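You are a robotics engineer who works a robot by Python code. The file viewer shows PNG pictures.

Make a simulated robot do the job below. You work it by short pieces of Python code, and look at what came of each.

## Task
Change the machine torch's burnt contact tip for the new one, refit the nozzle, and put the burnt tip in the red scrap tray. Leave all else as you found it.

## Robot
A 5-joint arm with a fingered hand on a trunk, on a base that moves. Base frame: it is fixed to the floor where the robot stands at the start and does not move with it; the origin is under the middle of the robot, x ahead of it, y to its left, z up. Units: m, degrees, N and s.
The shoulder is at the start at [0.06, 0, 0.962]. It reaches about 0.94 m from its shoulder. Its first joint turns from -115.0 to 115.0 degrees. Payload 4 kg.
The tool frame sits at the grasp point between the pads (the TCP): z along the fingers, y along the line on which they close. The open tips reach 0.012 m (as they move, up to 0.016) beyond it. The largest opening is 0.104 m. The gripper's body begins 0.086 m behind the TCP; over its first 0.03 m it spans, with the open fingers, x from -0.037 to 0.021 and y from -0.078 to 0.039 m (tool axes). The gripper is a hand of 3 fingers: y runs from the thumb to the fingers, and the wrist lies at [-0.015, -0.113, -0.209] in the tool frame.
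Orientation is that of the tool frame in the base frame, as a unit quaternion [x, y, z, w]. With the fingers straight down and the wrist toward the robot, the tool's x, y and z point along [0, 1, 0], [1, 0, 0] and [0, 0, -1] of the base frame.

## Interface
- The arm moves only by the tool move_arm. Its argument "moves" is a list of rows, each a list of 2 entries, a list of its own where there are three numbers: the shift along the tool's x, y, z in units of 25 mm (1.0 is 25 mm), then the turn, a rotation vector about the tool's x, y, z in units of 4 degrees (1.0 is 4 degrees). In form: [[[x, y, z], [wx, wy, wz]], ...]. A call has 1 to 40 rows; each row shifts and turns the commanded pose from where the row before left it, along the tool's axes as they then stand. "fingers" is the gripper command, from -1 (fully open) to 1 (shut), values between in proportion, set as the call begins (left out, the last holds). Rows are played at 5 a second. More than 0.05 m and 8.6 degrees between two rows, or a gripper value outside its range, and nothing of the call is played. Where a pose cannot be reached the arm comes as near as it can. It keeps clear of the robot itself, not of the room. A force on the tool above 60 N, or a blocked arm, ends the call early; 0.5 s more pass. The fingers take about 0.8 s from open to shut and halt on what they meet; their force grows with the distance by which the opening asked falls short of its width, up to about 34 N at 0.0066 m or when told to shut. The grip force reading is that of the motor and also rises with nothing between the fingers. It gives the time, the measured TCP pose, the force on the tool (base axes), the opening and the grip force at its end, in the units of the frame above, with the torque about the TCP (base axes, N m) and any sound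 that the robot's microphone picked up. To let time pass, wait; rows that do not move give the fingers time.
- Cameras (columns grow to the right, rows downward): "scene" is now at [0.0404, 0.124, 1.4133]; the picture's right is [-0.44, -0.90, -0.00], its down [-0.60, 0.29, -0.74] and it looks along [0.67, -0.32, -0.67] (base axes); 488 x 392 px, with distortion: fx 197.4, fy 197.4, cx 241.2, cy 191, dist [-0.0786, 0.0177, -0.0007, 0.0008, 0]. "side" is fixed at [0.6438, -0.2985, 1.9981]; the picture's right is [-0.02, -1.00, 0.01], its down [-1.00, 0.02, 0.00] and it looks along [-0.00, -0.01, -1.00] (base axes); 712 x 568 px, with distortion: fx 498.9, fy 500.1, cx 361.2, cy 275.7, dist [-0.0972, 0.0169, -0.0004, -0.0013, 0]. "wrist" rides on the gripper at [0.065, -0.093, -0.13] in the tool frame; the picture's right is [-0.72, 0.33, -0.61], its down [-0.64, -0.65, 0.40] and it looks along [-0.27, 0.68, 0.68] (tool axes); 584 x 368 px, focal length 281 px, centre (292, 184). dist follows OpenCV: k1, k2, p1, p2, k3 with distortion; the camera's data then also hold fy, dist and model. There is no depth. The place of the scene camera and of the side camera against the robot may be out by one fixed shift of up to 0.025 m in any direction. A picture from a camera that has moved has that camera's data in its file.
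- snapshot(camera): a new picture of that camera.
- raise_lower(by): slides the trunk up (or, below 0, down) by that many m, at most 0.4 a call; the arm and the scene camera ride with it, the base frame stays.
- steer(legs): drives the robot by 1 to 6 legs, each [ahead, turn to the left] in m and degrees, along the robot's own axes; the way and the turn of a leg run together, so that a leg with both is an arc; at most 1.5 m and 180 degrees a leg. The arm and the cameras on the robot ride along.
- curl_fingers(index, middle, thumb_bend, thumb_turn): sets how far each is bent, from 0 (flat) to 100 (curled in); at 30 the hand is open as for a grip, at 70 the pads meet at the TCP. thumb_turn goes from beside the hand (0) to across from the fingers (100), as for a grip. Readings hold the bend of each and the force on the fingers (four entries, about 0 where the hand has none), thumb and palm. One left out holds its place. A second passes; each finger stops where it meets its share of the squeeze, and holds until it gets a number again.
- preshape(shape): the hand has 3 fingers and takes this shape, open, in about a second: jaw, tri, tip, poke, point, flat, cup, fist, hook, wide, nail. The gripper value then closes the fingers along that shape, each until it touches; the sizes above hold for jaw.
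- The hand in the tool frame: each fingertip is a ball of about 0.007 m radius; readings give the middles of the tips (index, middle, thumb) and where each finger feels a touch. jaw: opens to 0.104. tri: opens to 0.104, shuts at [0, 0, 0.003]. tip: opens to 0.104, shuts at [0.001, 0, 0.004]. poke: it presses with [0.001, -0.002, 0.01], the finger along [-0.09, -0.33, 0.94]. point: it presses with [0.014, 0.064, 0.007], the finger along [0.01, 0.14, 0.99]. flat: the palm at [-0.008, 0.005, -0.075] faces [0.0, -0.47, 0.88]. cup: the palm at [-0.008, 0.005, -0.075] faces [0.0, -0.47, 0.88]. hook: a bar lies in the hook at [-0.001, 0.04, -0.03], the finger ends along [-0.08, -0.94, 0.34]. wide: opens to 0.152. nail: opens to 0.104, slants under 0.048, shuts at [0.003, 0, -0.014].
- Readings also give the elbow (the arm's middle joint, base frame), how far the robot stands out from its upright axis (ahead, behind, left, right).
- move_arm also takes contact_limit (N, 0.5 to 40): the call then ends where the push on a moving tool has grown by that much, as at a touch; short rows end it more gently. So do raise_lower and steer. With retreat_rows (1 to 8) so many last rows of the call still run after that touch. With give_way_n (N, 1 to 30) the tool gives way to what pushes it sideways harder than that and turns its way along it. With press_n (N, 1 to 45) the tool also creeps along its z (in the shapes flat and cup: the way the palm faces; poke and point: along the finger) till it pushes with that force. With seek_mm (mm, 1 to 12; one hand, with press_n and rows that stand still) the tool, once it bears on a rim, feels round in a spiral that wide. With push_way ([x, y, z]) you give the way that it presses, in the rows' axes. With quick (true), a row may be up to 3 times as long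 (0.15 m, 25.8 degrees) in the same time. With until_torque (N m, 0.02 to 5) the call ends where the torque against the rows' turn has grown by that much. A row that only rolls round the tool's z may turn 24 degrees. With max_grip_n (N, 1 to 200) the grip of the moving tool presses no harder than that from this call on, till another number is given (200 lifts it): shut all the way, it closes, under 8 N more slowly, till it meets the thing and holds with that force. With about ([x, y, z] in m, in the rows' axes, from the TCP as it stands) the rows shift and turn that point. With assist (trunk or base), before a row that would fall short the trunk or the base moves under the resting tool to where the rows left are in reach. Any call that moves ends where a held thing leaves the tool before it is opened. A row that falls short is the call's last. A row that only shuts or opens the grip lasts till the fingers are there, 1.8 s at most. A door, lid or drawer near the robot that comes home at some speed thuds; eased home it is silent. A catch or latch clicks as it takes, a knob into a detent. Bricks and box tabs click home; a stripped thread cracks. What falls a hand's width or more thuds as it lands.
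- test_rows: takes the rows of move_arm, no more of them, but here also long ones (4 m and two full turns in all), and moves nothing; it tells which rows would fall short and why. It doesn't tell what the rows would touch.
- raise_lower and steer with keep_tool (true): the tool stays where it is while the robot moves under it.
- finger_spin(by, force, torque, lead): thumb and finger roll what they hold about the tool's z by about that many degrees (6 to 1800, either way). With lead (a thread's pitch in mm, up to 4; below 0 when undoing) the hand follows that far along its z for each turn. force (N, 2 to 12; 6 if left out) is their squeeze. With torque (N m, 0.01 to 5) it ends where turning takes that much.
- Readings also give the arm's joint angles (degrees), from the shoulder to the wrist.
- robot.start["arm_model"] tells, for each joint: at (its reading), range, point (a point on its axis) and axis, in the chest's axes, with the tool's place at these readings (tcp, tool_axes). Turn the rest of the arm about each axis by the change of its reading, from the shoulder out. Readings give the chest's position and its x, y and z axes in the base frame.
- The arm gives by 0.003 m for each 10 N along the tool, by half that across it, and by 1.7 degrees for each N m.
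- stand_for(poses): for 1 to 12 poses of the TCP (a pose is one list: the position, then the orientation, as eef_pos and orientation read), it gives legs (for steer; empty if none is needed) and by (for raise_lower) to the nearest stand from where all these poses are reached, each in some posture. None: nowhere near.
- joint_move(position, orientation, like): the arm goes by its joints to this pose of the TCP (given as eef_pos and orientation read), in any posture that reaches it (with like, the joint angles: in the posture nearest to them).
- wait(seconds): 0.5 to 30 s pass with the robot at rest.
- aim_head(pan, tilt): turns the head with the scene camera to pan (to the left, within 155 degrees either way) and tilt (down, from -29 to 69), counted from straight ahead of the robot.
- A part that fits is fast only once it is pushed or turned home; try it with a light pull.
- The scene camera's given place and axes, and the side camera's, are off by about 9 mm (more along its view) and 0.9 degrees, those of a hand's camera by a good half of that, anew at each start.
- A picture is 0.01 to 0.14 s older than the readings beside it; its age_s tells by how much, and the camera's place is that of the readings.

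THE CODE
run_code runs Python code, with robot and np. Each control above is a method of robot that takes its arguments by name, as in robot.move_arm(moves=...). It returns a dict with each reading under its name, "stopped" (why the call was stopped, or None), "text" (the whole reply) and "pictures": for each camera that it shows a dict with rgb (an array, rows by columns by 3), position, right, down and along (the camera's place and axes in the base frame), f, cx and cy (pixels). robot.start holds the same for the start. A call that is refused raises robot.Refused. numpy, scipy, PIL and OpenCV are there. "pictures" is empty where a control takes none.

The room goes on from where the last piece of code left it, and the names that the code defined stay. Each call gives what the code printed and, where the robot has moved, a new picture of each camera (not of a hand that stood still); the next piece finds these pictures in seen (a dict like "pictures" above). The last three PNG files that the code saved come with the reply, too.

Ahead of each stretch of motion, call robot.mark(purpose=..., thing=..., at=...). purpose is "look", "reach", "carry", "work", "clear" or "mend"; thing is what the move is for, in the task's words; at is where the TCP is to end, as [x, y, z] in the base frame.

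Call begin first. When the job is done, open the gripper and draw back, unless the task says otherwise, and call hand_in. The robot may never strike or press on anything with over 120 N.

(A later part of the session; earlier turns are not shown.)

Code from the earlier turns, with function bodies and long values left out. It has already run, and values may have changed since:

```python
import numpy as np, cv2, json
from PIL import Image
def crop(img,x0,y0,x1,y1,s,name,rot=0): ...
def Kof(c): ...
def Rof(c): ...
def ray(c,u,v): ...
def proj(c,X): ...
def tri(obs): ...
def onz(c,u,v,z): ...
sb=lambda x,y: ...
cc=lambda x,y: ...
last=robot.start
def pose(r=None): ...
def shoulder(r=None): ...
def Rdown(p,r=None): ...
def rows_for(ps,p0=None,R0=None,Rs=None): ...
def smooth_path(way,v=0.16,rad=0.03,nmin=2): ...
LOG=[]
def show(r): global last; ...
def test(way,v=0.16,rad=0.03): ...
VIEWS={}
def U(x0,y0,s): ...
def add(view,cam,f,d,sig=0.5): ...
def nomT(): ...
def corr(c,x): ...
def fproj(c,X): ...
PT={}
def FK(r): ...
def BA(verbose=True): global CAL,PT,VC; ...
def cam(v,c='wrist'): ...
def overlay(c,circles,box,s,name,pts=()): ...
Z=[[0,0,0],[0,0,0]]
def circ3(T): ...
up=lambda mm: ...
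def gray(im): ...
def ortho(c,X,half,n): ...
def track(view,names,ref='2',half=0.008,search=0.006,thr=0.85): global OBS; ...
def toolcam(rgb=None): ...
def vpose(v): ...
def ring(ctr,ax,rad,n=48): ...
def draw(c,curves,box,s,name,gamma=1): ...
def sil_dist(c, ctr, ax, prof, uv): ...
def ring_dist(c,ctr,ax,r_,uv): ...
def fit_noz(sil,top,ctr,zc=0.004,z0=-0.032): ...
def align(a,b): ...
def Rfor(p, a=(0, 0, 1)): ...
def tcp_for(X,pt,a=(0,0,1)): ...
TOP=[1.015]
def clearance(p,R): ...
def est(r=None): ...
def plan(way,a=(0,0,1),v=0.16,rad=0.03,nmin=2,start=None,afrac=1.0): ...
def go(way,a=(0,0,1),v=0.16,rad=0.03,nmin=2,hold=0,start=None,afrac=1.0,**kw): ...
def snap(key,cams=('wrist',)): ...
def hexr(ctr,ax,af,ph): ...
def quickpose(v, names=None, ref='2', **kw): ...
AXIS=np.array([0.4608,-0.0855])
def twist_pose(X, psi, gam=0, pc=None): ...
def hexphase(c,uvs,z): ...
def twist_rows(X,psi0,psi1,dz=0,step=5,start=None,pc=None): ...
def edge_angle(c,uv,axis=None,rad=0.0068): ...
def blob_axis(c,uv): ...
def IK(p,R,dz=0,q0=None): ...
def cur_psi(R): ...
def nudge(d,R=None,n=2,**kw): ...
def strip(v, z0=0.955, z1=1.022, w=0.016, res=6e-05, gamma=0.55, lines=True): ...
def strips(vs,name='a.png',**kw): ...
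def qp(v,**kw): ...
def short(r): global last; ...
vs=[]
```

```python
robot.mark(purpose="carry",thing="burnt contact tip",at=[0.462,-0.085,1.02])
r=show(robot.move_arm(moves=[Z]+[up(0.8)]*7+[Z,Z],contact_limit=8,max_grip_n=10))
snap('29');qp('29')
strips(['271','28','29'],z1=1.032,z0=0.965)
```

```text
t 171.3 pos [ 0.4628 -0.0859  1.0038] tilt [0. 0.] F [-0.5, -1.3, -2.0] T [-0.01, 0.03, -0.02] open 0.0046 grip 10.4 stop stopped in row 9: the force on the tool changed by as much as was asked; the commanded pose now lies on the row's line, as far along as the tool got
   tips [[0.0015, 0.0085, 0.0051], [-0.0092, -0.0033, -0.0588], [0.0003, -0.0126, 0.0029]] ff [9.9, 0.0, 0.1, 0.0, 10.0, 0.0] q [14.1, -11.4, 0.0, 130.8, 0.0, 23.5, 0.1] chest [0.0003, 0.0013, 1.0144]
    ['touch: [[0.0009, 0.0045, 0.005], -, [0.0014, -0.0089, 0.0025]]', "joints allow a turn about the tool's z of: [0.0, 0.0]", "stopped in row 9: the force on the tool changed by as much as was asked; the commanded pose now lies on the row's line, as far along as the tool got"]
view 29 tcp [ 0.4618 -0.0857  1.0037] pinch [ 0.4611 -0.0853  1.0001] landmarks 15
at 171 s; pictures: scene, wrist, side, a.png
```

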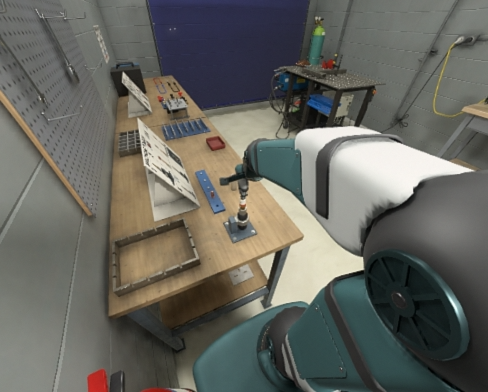

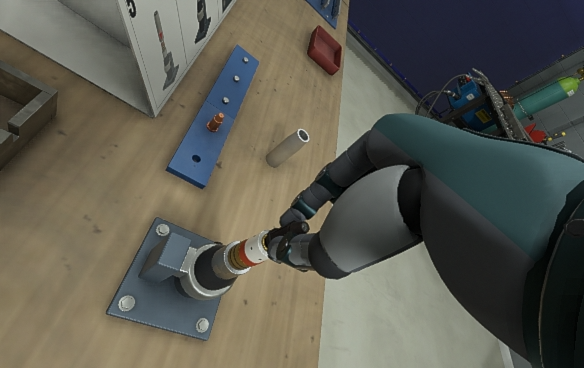

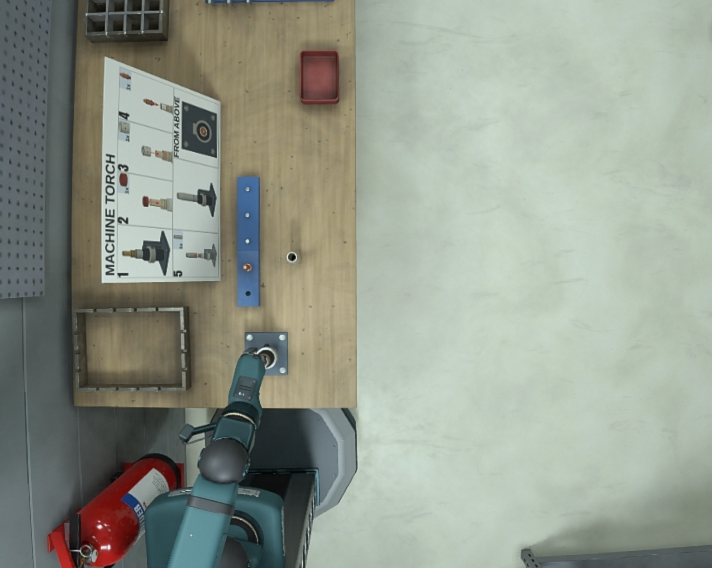

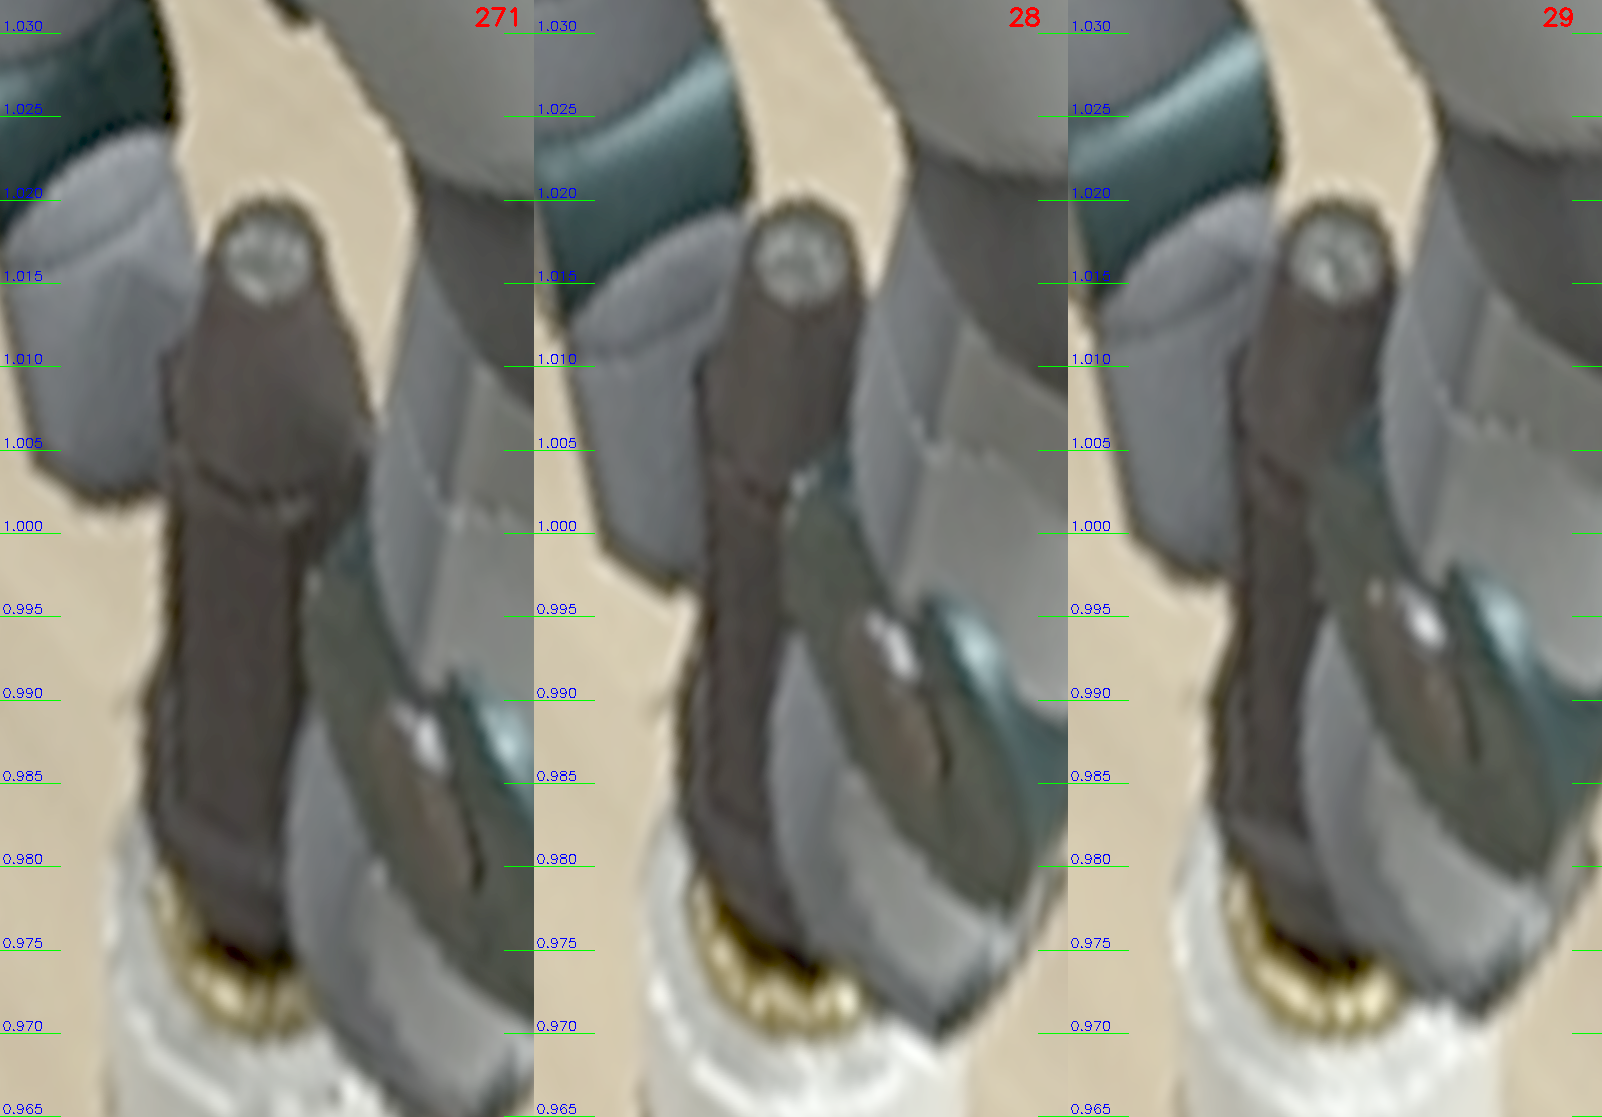

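```python
def rise(v,ref='12',res=0.0001):
    kw=dict(z0=0.925,z1=1.03,w=0.016,res=res,lines=False,gamma=0.7)
    A=strip(ref,**kw).astype(np.float32);B=strip(v,**kw).astype(np.float32)
    row=lambda z:int((1.03-z)/res);col=lambda a:int((a+0.016)/res)
    def m(z0,z1,a0,a1,dn,upp):
        T=A[row(z1):row(z0),col(a0):col(a1)];I=B[row(z1+upp):row(z0-dn),col(a0-0.002):col(a1+0.002)]
        r_=cv2.matchTemplate(I,T,cv2.TM_CCOEFF_NORMED);j,i=np.unravel_index(r_.argmax(),r_.shape)
        return round((upp-j*res)*1000,2),round((i*res-0.002)*1000,2),round(float(r_.max()),2)
    b=m(1.0075,1.0155,-0.0035,0.0035,0.002,0.012);n=m(0.93,0.96,-0.013,0.004,0.002,0.002)
    print(v,'rise mm',round(b[0]-n[0],2),'side',round(b[1]-n[1],2),b,n);return b[0]-n[0]
for v in ['16','19','20','21','23','25','270','271','29']: rise(v)
```

```text
16 rise mm 0.6 side 0.1 (np.float64(-0.4), np.float64(0.3), 0.95) (np.float64(-1.0), np.float64(0.2), 0.98)
19 rise mm 0.0 side 0.1 (np.float64(0.3), np.float64(0.4), 0.99) (np.float64(0.3), np.float64(0.3), 0.98)
20 rise mm 1.0 side 0.2 (np.float64(0.2), np.float64(0.5), 0.97) (np.float64(-0.8), np.float64(0.3), 0.95)
21 rise mm 2.4 side 0.2 (np.float64(1.6), np.float64(0.5), 0.99) (np.float64(-0.8), np.float64(0.3), 0.96)
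23 rise mm 3.8 side 0.1 (np.float64(3.4), np.float64(0.1), 0.98) (np.float64(-0.4), np.float64(0.0), 0.95)
25 rise mm 5.2 side 0.1 (np.float64(4.8), np.float64(0.1), 0.97) (np.float64(-0.4), np.float64(0.0), 0.93)
270 rise mm 5.7 side 0.1 (np.float64(4.8), np.float64(0.1), 0.97) (np.float64(-0.9), np.float64(0.0), 0.93)
271 rise mm 6.2 side 0.1 (np.float64(5.2), np.float64(0.2), 0.98) (np.float64(-1.0), np.float64(0.1), 0.93)
29 rise mm 6.3 side 0.1 (np.float64(5.2), np.float64(0.2), 0.96) (np.float64(-1.1), np.float64(0.1), 0.93)
at 171 s; pictures: none, as the robot has not moved
```

```python
robot.mark(purpose="work",thing="burnt contact tip",at=[0.462,-0.085,1.005])
short(robot.finger_spin(by=-115,force=6))
snap('30');qp('30');rise('30')
short(robot.move_arm(moves=[Z],fingers=1,max_grip_n=6))
r=short(robot.move_arm(moves=[up(0.8)]*4+[Z,Z],contact_limit=3.5))
snap('31');qp('31');rise('31')
strips(['271','30','31'],z1=1.032,z0=0.965)
```

```text
t 182.2 [0.4623, -0.0858, 1.005] F [-0.4, 0.7, 0.3] open 0.0124 grip 0.0 | None | ['fingers rolled: -112.0', 'strokes: 5']
view 30 tcp [ 0.4613 -0.0856  1.005 ] pinch [ 0.4606 -0.0851  1.0014] landmarks 15
30 rise mm 6.8 side 0.5 (np.float64(5.9), np.float64(0.6), 0.98) (np.float64(-0.9), np.float64(0.1), 0.93)
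t 183.2 [0.4623, -0.0858, 1.0049] F [0.22, 0.0, -0.2] open 0.0078 grip 6.5 | None | ['touch: [[0.0002, 0.0049, 0.0046], -, [0.0014, -0.0068, 0.0031]]']
t 184.7 [0.4611, -0.0847, 1.0082] F [0.22, 0.0, 0.23] open 0.0077 grip 5.8 | None | ['touch: [[0.0007, 0.0044, 0.0048], -, [0.0008, -0.0068, 0.003]]']
view 31 tcp [ 0.4609 -0.0847  1.0084] pinch [ 0.4602 -0.0842  1.0048] landmarks 15
31 rise mm 10.2 side -0.1 (np.float64(9.0), np.float64(-0.2), 0.94) (np.float64(-1.2), np.float64(-0.1), 0.93)
at 185 s; pictures: scene, wrist, side, a.png
```

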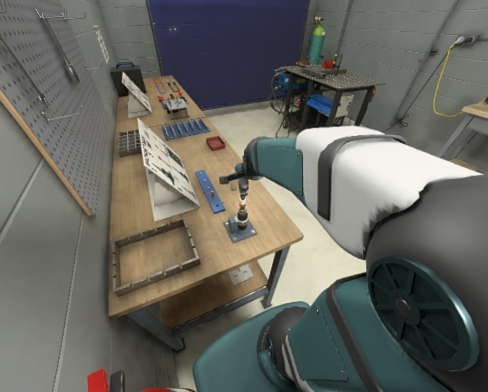

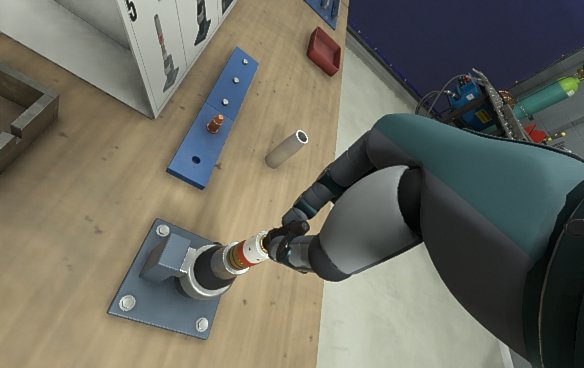

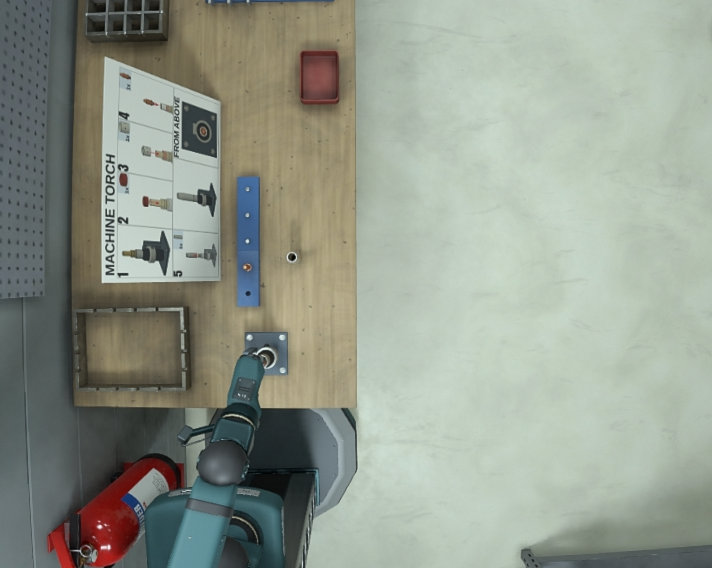

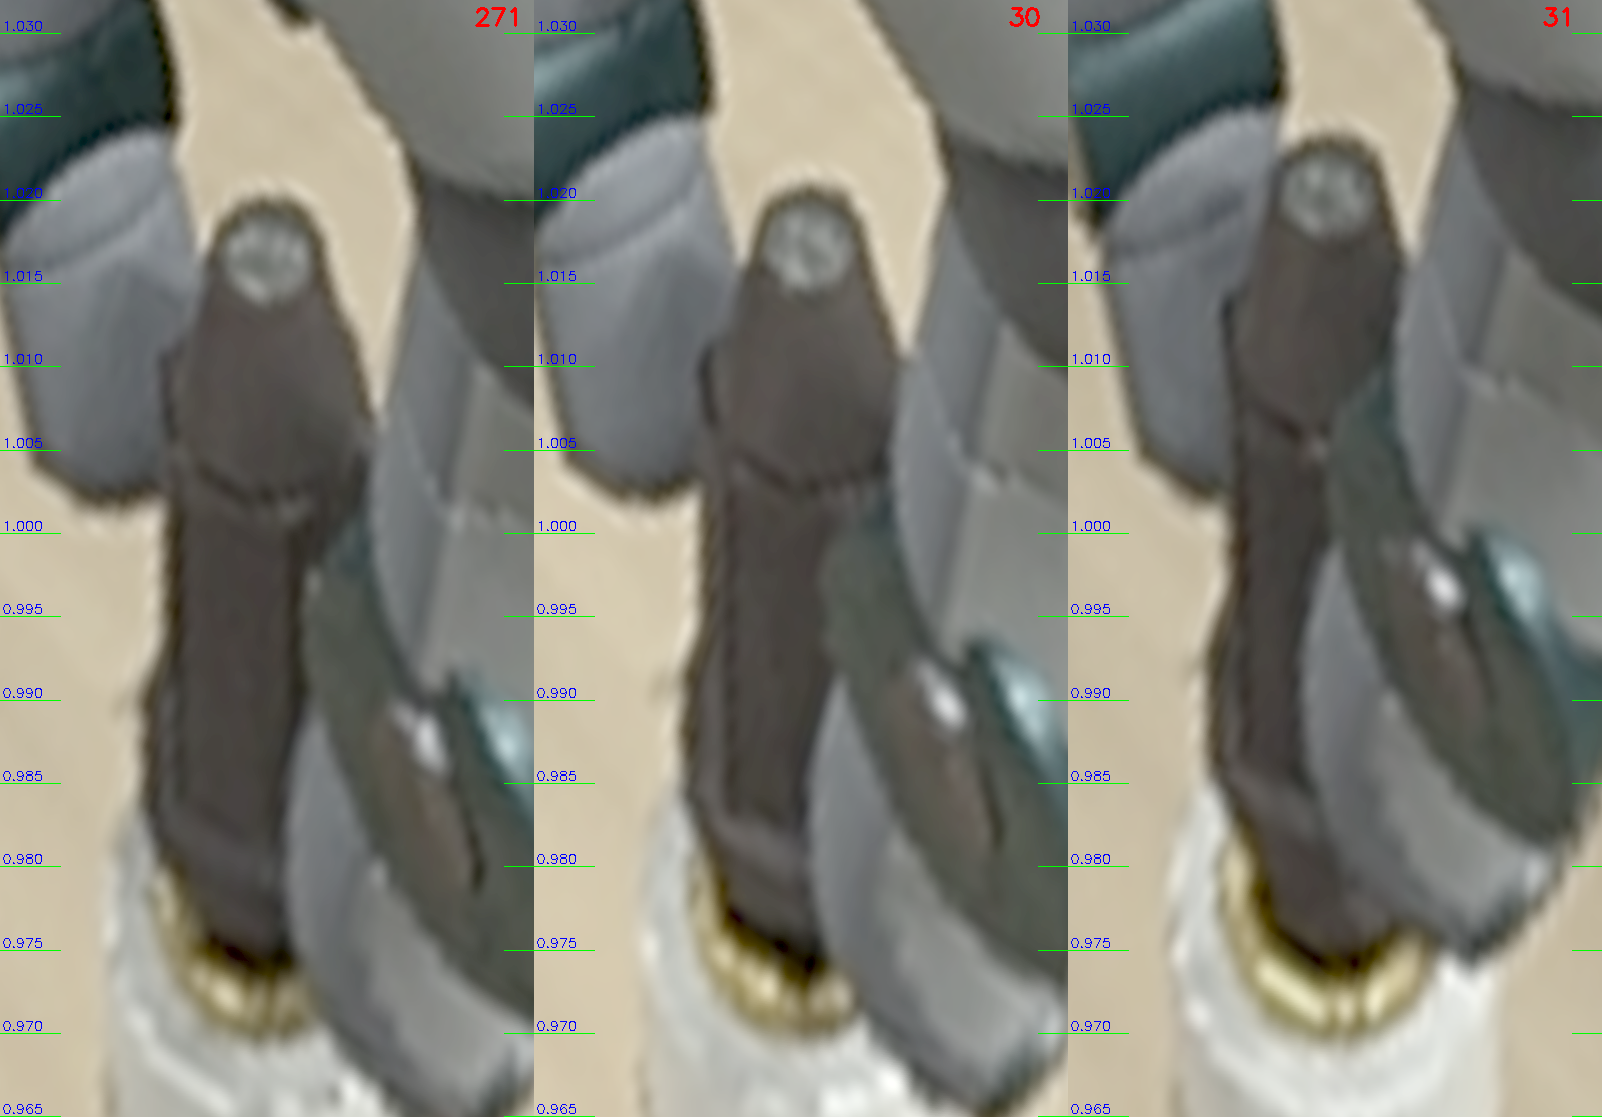

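```python
robot.mark(purpose="carry",thing="burnt contact tip",at=[0.6025,-0.0386,0.848])
r=show(robot.move_arm(moves=[up(2),up(4),up(7),up(9),up(7),up(4)],max_grip_n=7))
snap('32');qp('32')
draw(cam('32'),[],(220,190,330,290),12,'a.png',gamma=0.55)
```

```text
t 186.1 pos [ 0.4608 -0.0846  1.0425] tilt [0. 0.] F [-1.0, 0.1, -0.1] T [0.0, 0.03, -0.02] open 0.006 grip 7.5 stop None
   tips [[0.0012, 0.0099, 0.0051], [-0.008, -0.0018, -0.0581], [0.0003, -0.0132, 0.0035]] ff [6.5, 0.1, 0.0, 0.0, 6.5, 0.0] q [14.1, -13.8, 0.0, 126.5, 0.0, 30.3, 0.1] chest [0.0002, 0.0014, 1.0144]
    ['touch: [[0.0007, 0.0057, 0.0047], -, [0.001, -0.008, 0.003]]', "joints allow a turn about the tool's z of: [0.0, 0.0]"]
view 32 tcp [ 0.4614 -0.0855  1.0421] pinch [ 0.4607 -0.085   1.0385] landmarks 15
at 186 s; pictures: scene, wrist, side, a.png
```

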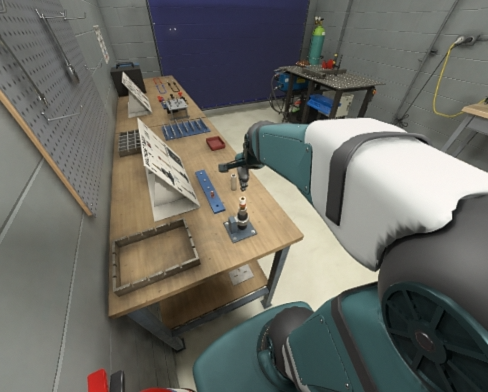

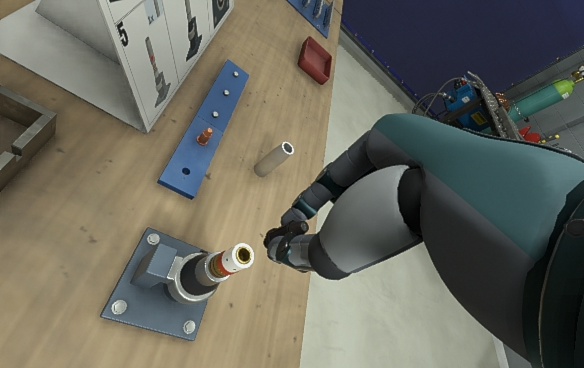

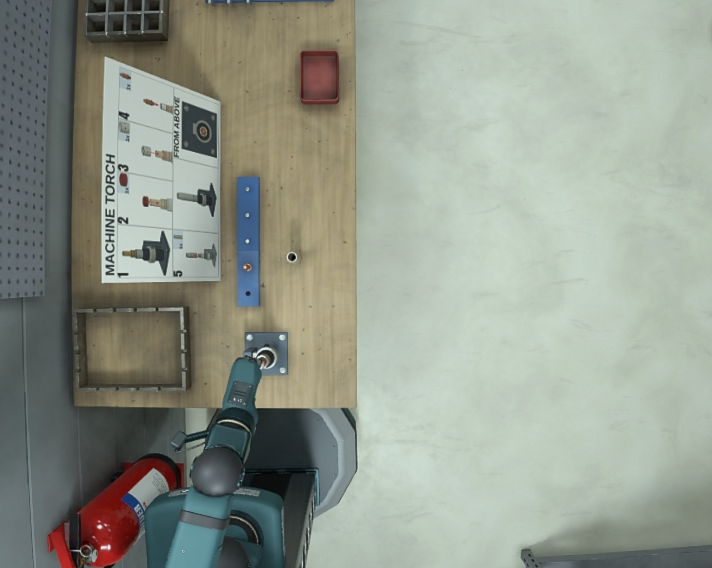

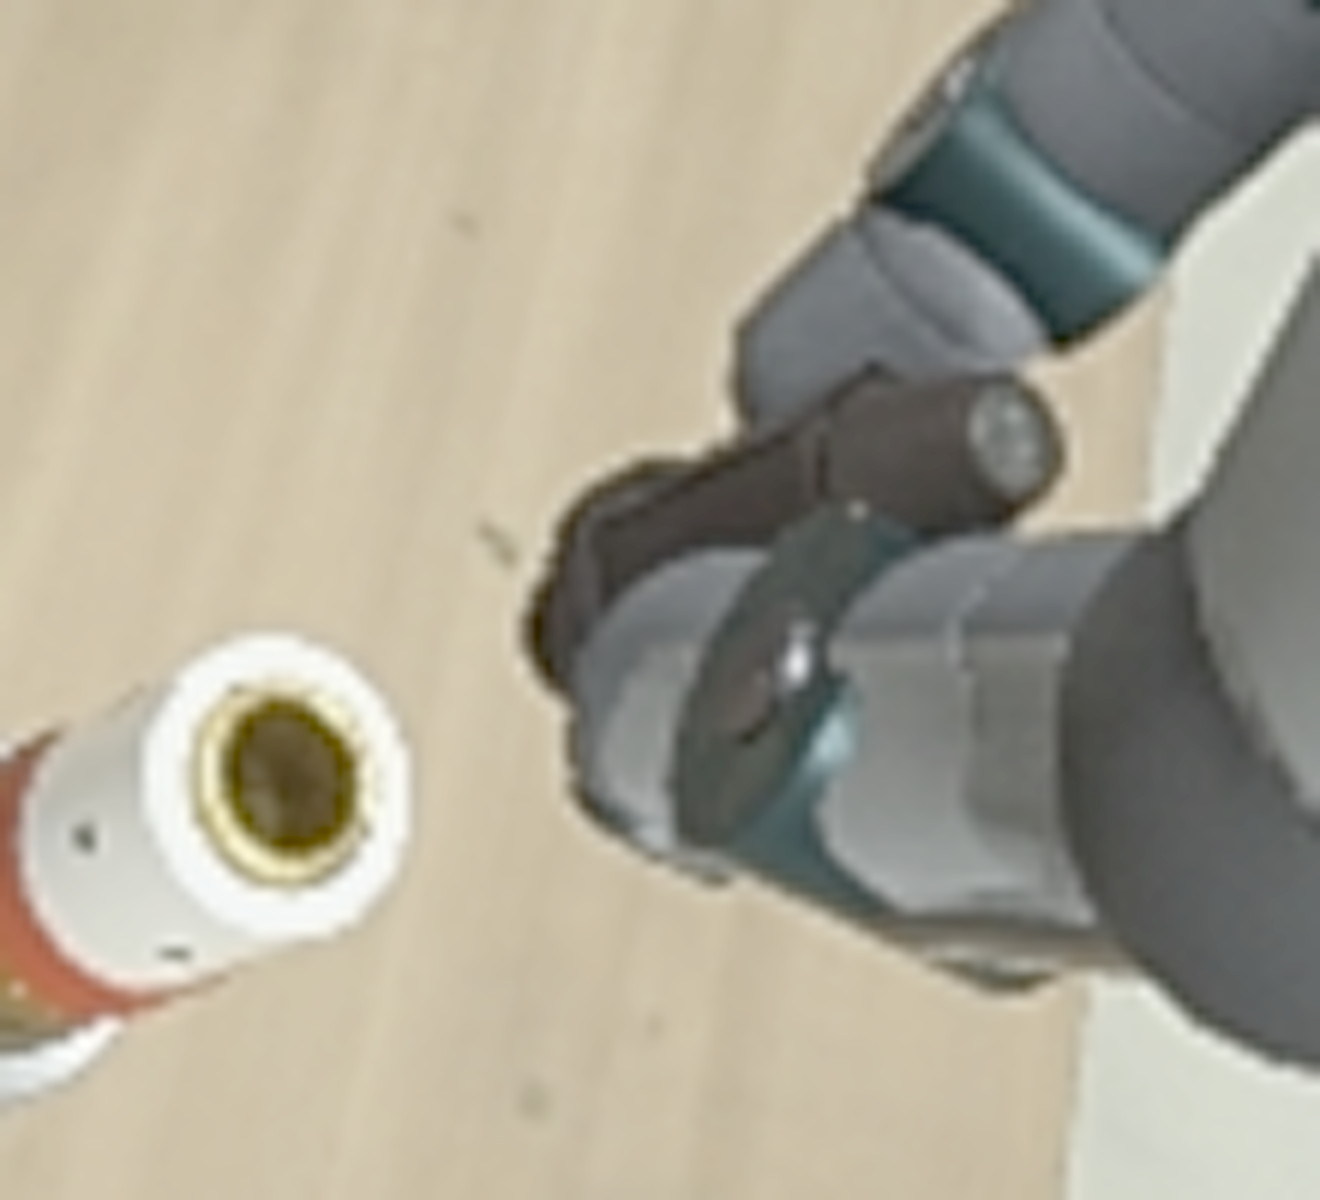

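```python
f=U(220,190,12)
c=cam('32')
M=blob_axis(c,f(291,775));print('bore centre on axis',M, 'diffuser',blob_axis(c,f(277,787)))
tc=toolcam(VIEWS['32'][1]['wrist']['rgb'])
def on_tool_y(uv,y):
    o,d=ray(tc,*uv);return o+d*(y-o[1])/d[1]
Tt=on_tool_y(f(1007,437),-0.0012);print('tip top in tool',Tt)
p31,R31=vpose('31');print('expected',R31.T@(np.r_[AXIS,1.0113+0.0102]-p31))
TIP=[(0.0003,0.0032),(0.0282,0.0078),(0.0302,0.0078),(0.0392,0.004)]
ax=np.array([0,0,1.])
a=draw(tc,[ring(Tt+ax*h,ax,r_) for h,r_ in TIP]+[hexr(Tt+ax*h,ax,0.012,0) for h in(0.0102,0.0282)],(250,205,320,260),14,None,gamma=0.55)
b=draw(c,[ring(M,[0,0,1],r_) for r_ in(0.0045,0.0065)]+[ring(M-[0,0,.001],[0,0,1],0.0102)],(210,230,280,285),14,None,gamma=1)
Image.fromarray(np.vstack([a,b])).save('a.png')
H=PT['hole'];print(H)
draw(cam('12'),[ring(H,[0,0,1],r_) for r_ in(0.0047,)],(185,140,215,170),24,'b.png')
```

```text
bore centre on axis [ 0.46075728 -0.08553847  0.98055201] diffuser [ 0.46051252 -0.08575749  0.97843591]
tip top in tool [ 0.00064316 -0.0012     -0.01298473]
expected [-8.16250820e-04  8.36504530e-05 -1.31198874e-02]
[ 0.60245999 -0.03858598  0.83036751]
at 186 s; pictures: a.png, b.png
```

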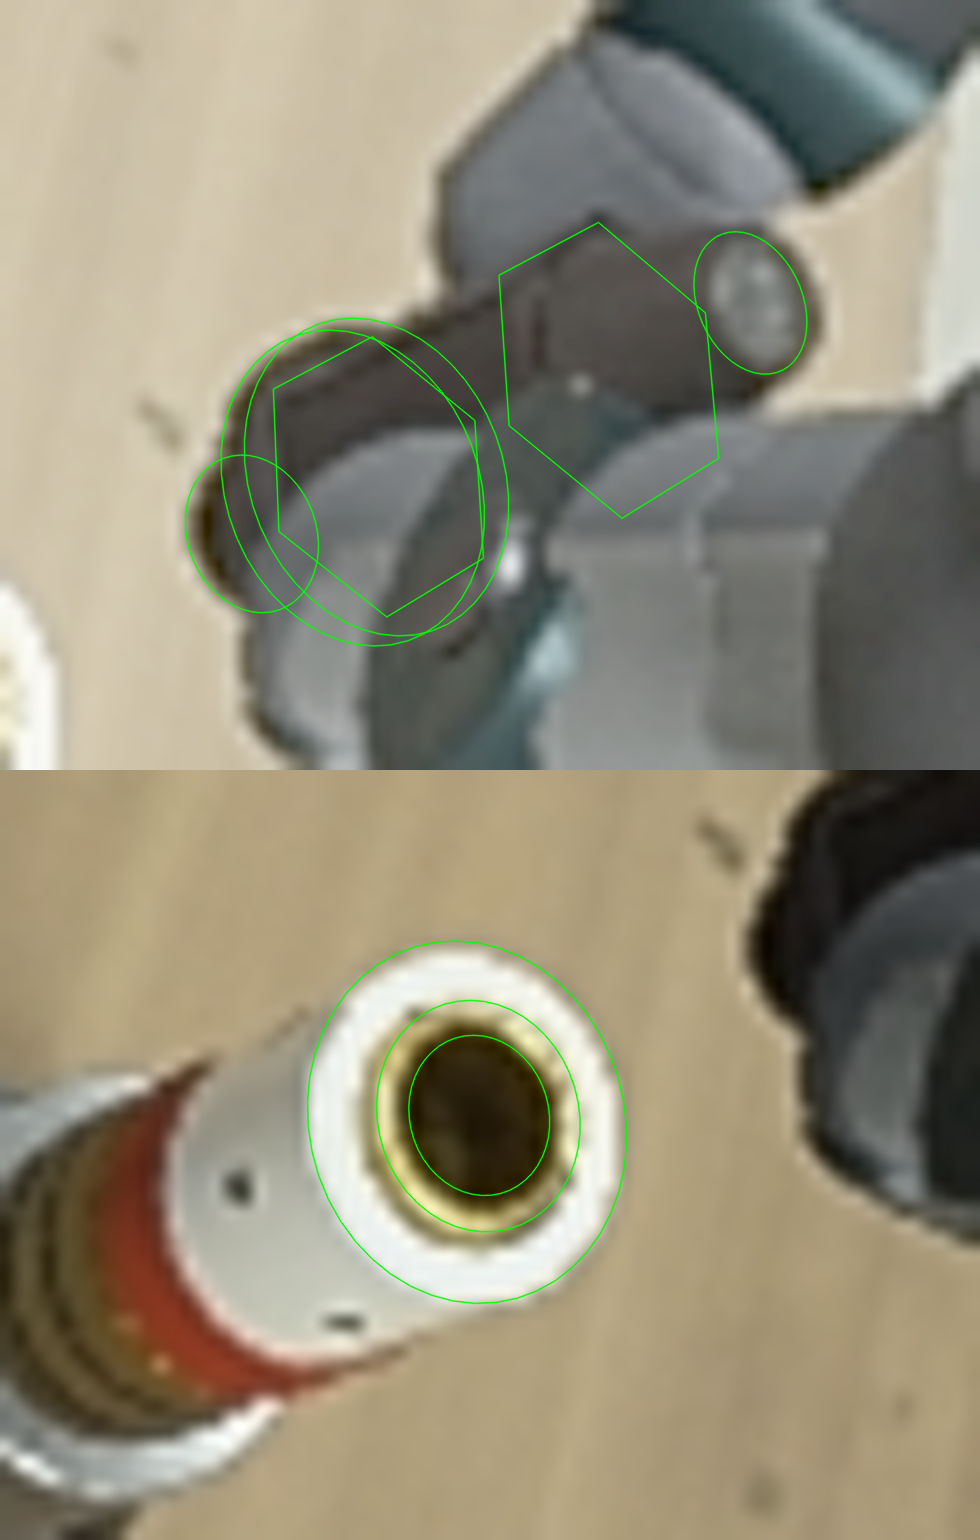

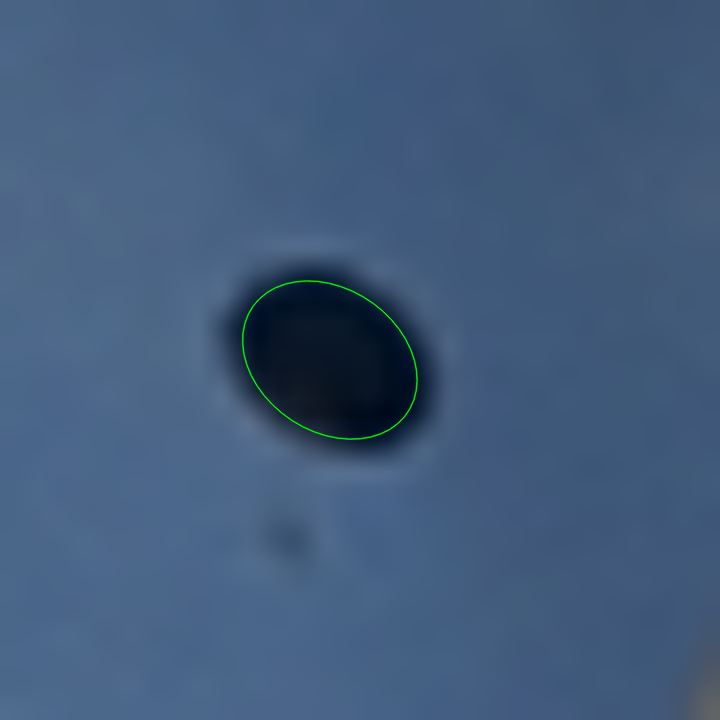

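```python
TOP[0]=0.982
END=np.array([0.0006,-0.0012,0.0257])
pt=tcp_for(H+[0,0,0.008],END);print(pt)
way=[[pt[0]+0.005,pt[1],1.03],[pt[0],pt[1],0.93],pt]
rows,cl=plan(way,v=0.13,rad=0.06);print(cl,robot.test_rows(moves=rows)['text'])
r=go(way,v=0.13,rad=0.06)
snap('33')
draw(cam('33'),[ring(H,[0,0,1],0.0055)],(220,190,330,290),12,'a.png',gamma=0.55)
```

```text
[ 0.60359231 -0.03930559  0.86406751]
(0.029, 'flange') every row is in reach
fingertips at the last pose, as now bent (base frame): [[0.614, -0.04, 0.858], [0.601, -0.048, 0.921], [0.591, -0.039, 0.86]]
rows 13 clearance (0.029, 'flange')
t 189.2 pos [ 0.6034 -0.0395  0.8639] tilt [-0.09 -0.08] F [-0.6, 0.1, -0.3] T [0.02, -0.01, -0.02] open 0.0061 grip 7.2 stop None
   tips [[0.0012, 0.0099, 0.0051], [-0.008, -0.0018, -0.0581], [0.001, -0.0128, 0.0033]] ff [6.9, 0.1, 0.0, 0.0, 6.8, 0.1] q [5.8, 22.9, 0.0, 115.2, 0.0, 5.0, 0.0] chest [0.0003, 0.0014, 1.0144]
    ['touch: [[0.001, 0.0053, 0.004], -, [0.002, -0.0074, 0.0028]]', "joints allow a turn about the tool's z of: [0.0, 0.0]"]
at 189 s; pictures: scene, wrist, side, a.png
```

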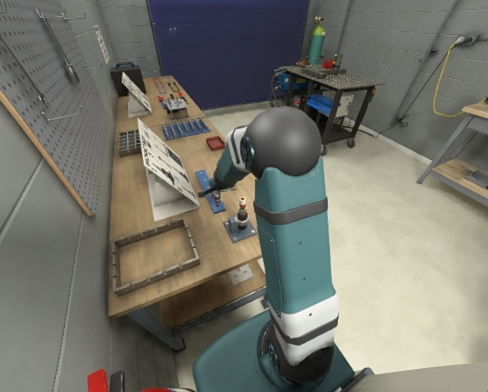

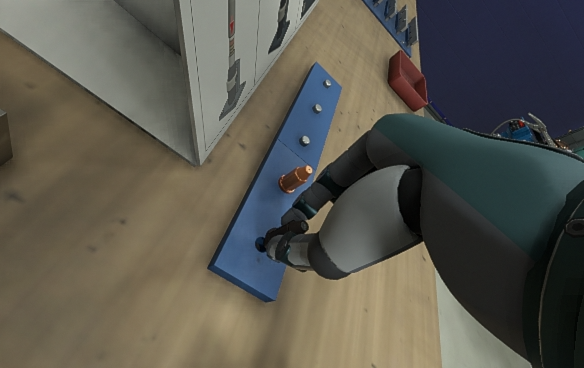

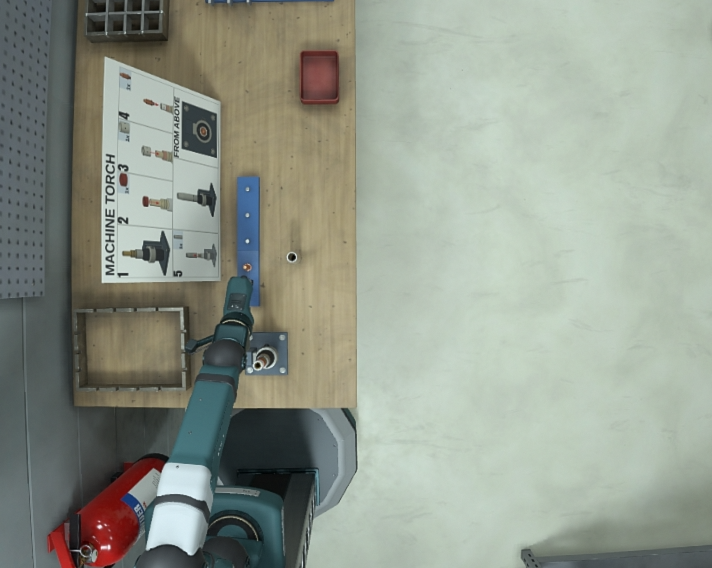

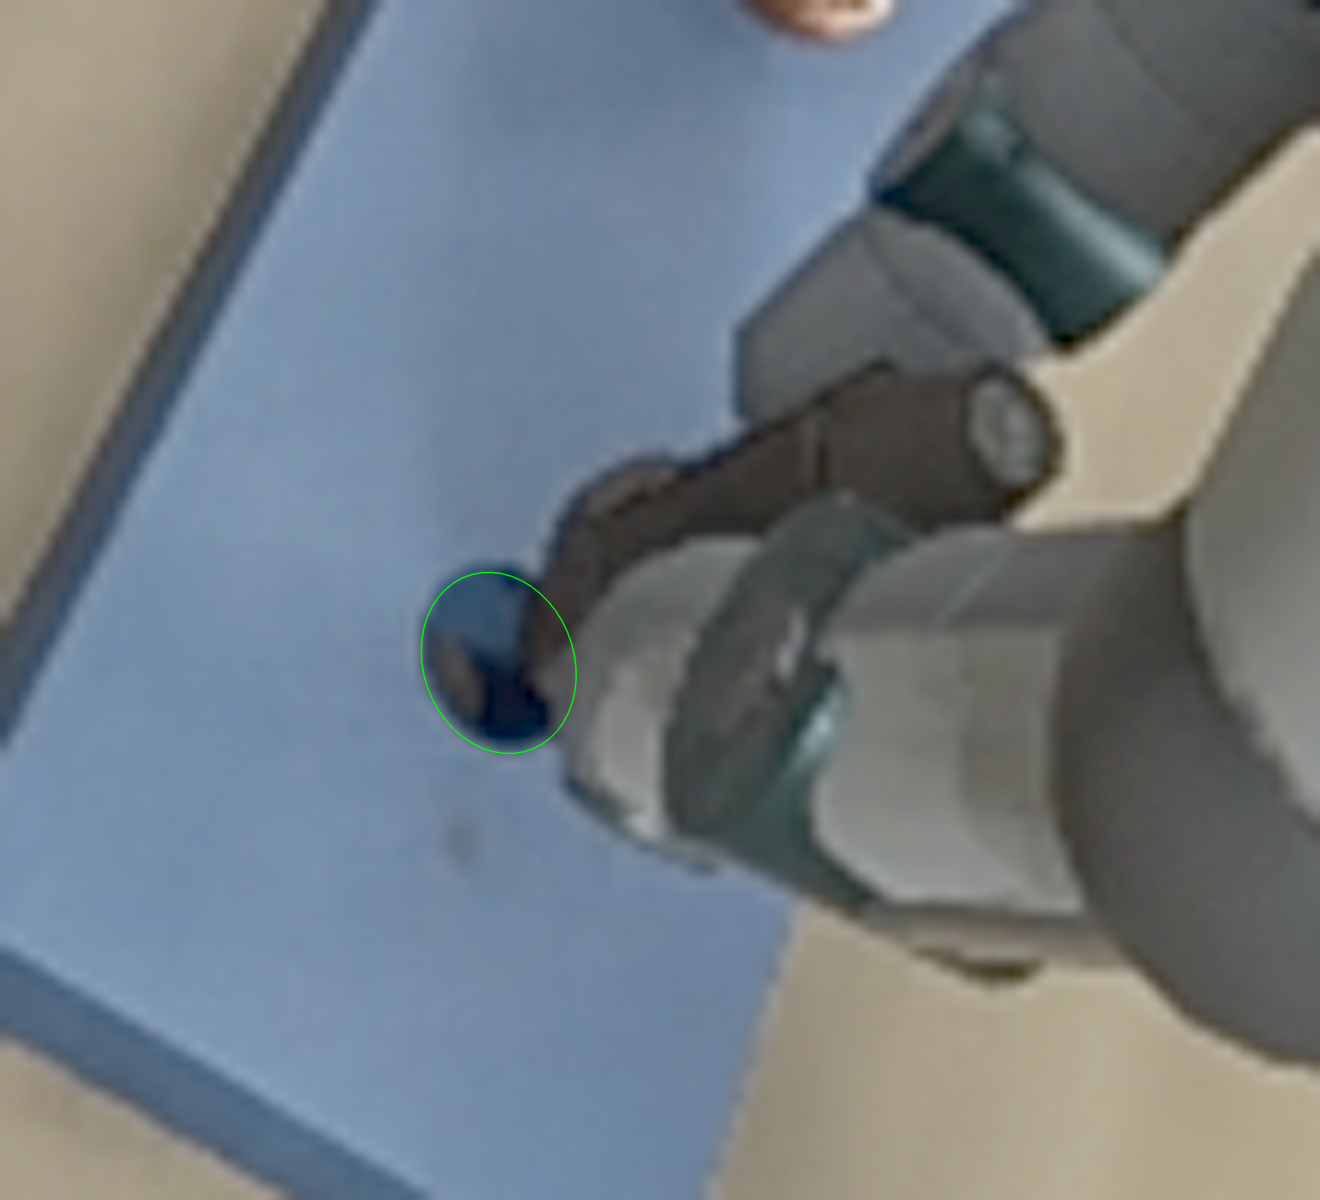

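```python
r=show(robot.move_arm(moves=[up(-3)]*3+[up(-2)]*3+[up(-1.2)]*4,contact_limit=3))
snap('34')
draw(cam('34'),[ring(H,[0,0,1],0.0055)],(220,190,330,290),12,'a.png',gamma=0.55)
```

```text
t 191.3 pos [ 0.6039 -0.0397  0.8483] tilt [-0.09 -0.08] F [-0.4, 0.4, 0.4] T [0.04, 0.0, -0.01] open 0.0068 grip 7.2 stop stopped in row 8: the force on the tool changed by as much as was asked; the commanded pose now lies on the row's line, as far along as the tool got
   tips [[0.0012, 0.0095, 0.0043], [-0.008, -0.0018, -0.0581], [0.001, -0.0128, 0.0033]] ff [6.8, 0.0, 0.0, 0.0, 7.0, 0.0] q [5.8, 24.7, 0.0, 115.5, 0.0, 2.9, 0.0] chest [0.0002, 0.0014, 1.0144]
    ['touch: [[0.0009, 0.005, 0.0042], -, [0.0012, -0.0061, 0.0033]]', "joints allow a turn about the tool's z of: [0.0, 0.0]", "stopped in row 8: the force on the tool changed by as much as was asked; the commanded pose now lies on the row's line, as far along as the tool got"]
at 191 s; pictures: scene, wrist, side, a.png
```

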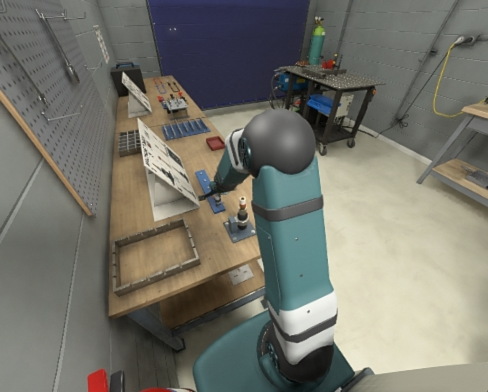

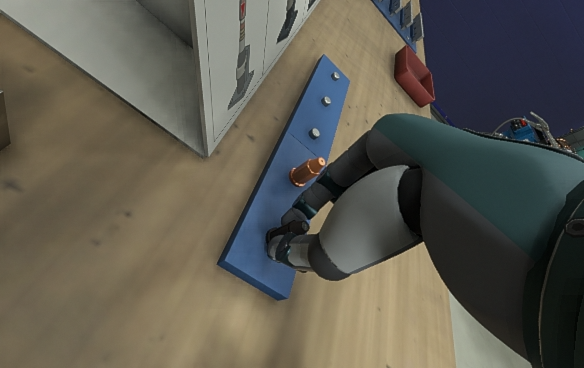

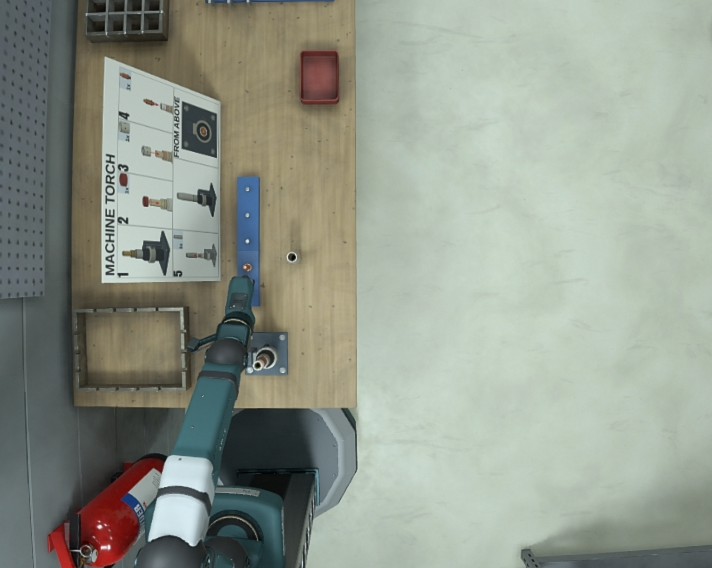

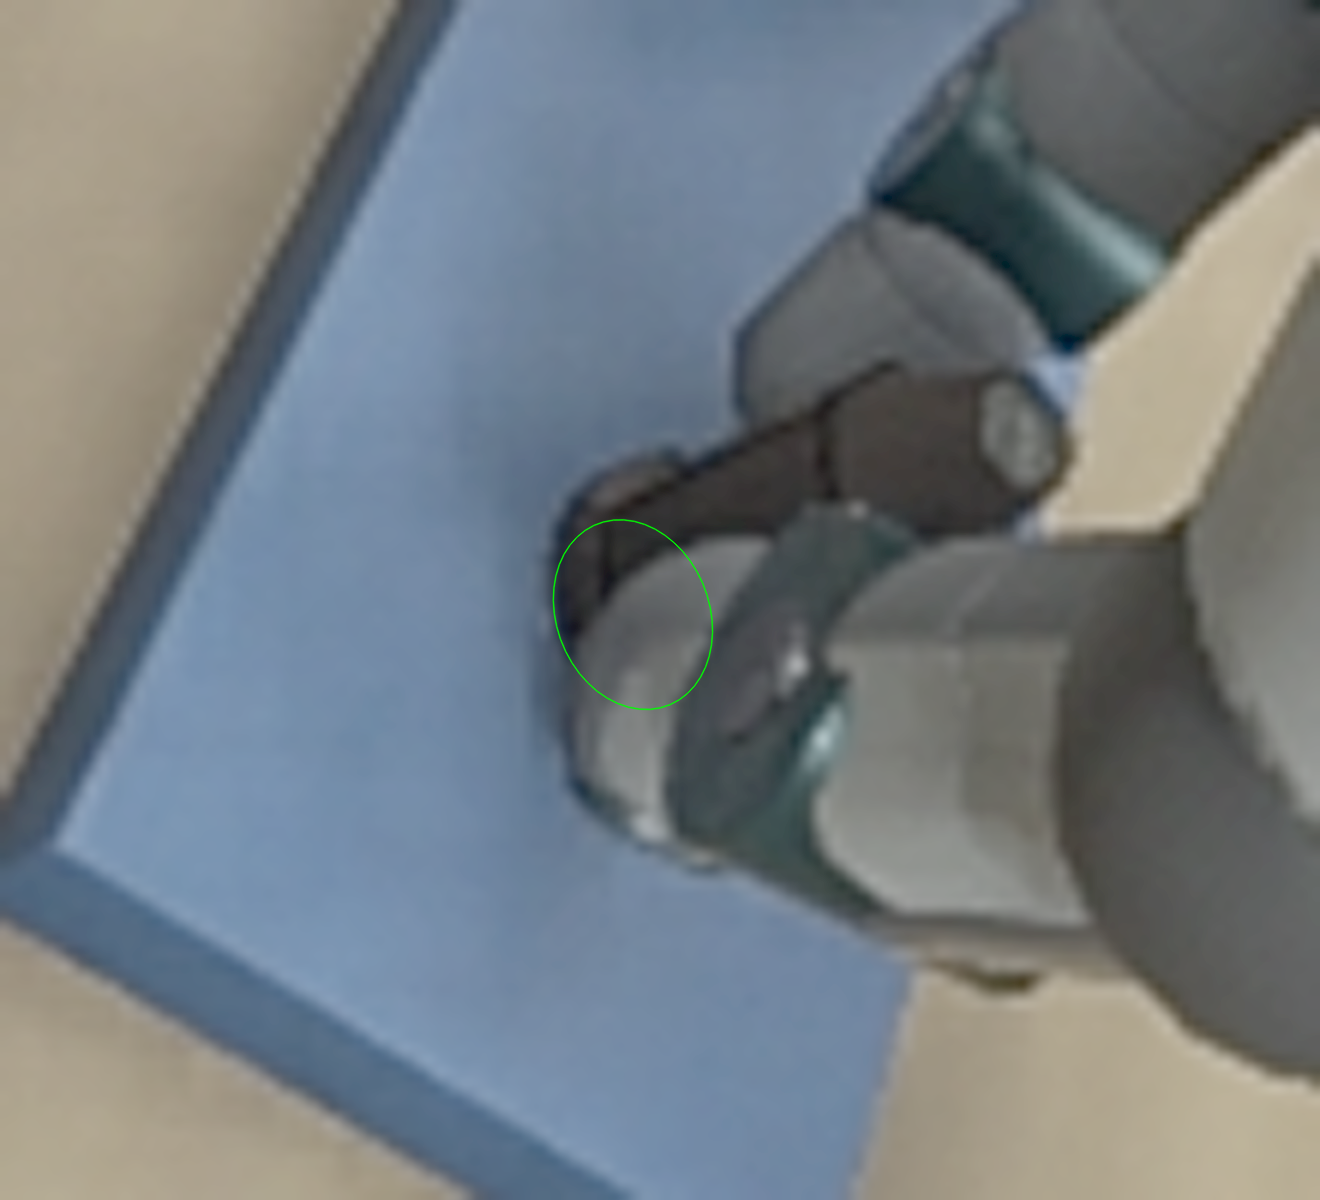

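```python
robot.mark(purpose="clear",thing="burnt contact tip",at=[0.604,-0.04,0.888])
r=short(robot.move_arm(moves=[Z],fingers=0.48))
p0,R0=est()
pt=tcp_for(np.r_[PT['newtop'][:2],0.8304],[0.0005,-0.0012,0.0175]);print(pt)
robot.mark(purpose="reach",thing="new contact tip",at=[float(a) for a in pt])
r=go([[p0[0],p0[1],0.895],[pt[0],pt[1],0.895],pt],v=0.08,rad=0.02)
snap('35');qp('35',names=['peg1','peg2','peg3','rackNL','rackNR','rackSL'],thr=0.8)
NT=PT['newtop']
draw(cam('35'),[ring(NT-[0,0,h],[0,0,1],r_) for h,r_ in TIP[:2]],(220,190,330,290),12,'a.png',gamma=0.8)
```

```text
t 192.6 [0.6018, -0.0405, 0.8496] F [0.09, 0.39, 0.53] open 0.0258 grip 0.0 | None | []
[ 0.66337687 -0.04024331  0.8479    ]
rows 10 clearance (0.024, 'flange')
t 195.0 pos [ 0.6661 -0.0418  0.8463] tilt [0.01 0.16] F [0.2, -0.4, -0.3] T [0.01, -0.01, -0.02] open 0.0258 grip 0.2 stop None
   tips [[-0.0002, 0.0206, 0.0039], [-0.008, -0.0033, -0.0478], [-0.0004, -0.0208, 0.0031]] ff [0.1, 0.1, 0.0, 0.0, 0.1, 0.0] q [5.3, 32.8, 0.0, 101.9, 0.0, 8.4, 0.2] chest [0.0003, 0.0014, 1.0144]
    ["joints allow a turn about the tool's z of: [0.0, 0.0]"]
view 35 tcp [ 0.6652 -0.0416  0.8467] pinch [ 0.6645 -0.0412  0.8431] landmarks 5
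at 195 s; pictures: scene, wrist, side, a.png
```

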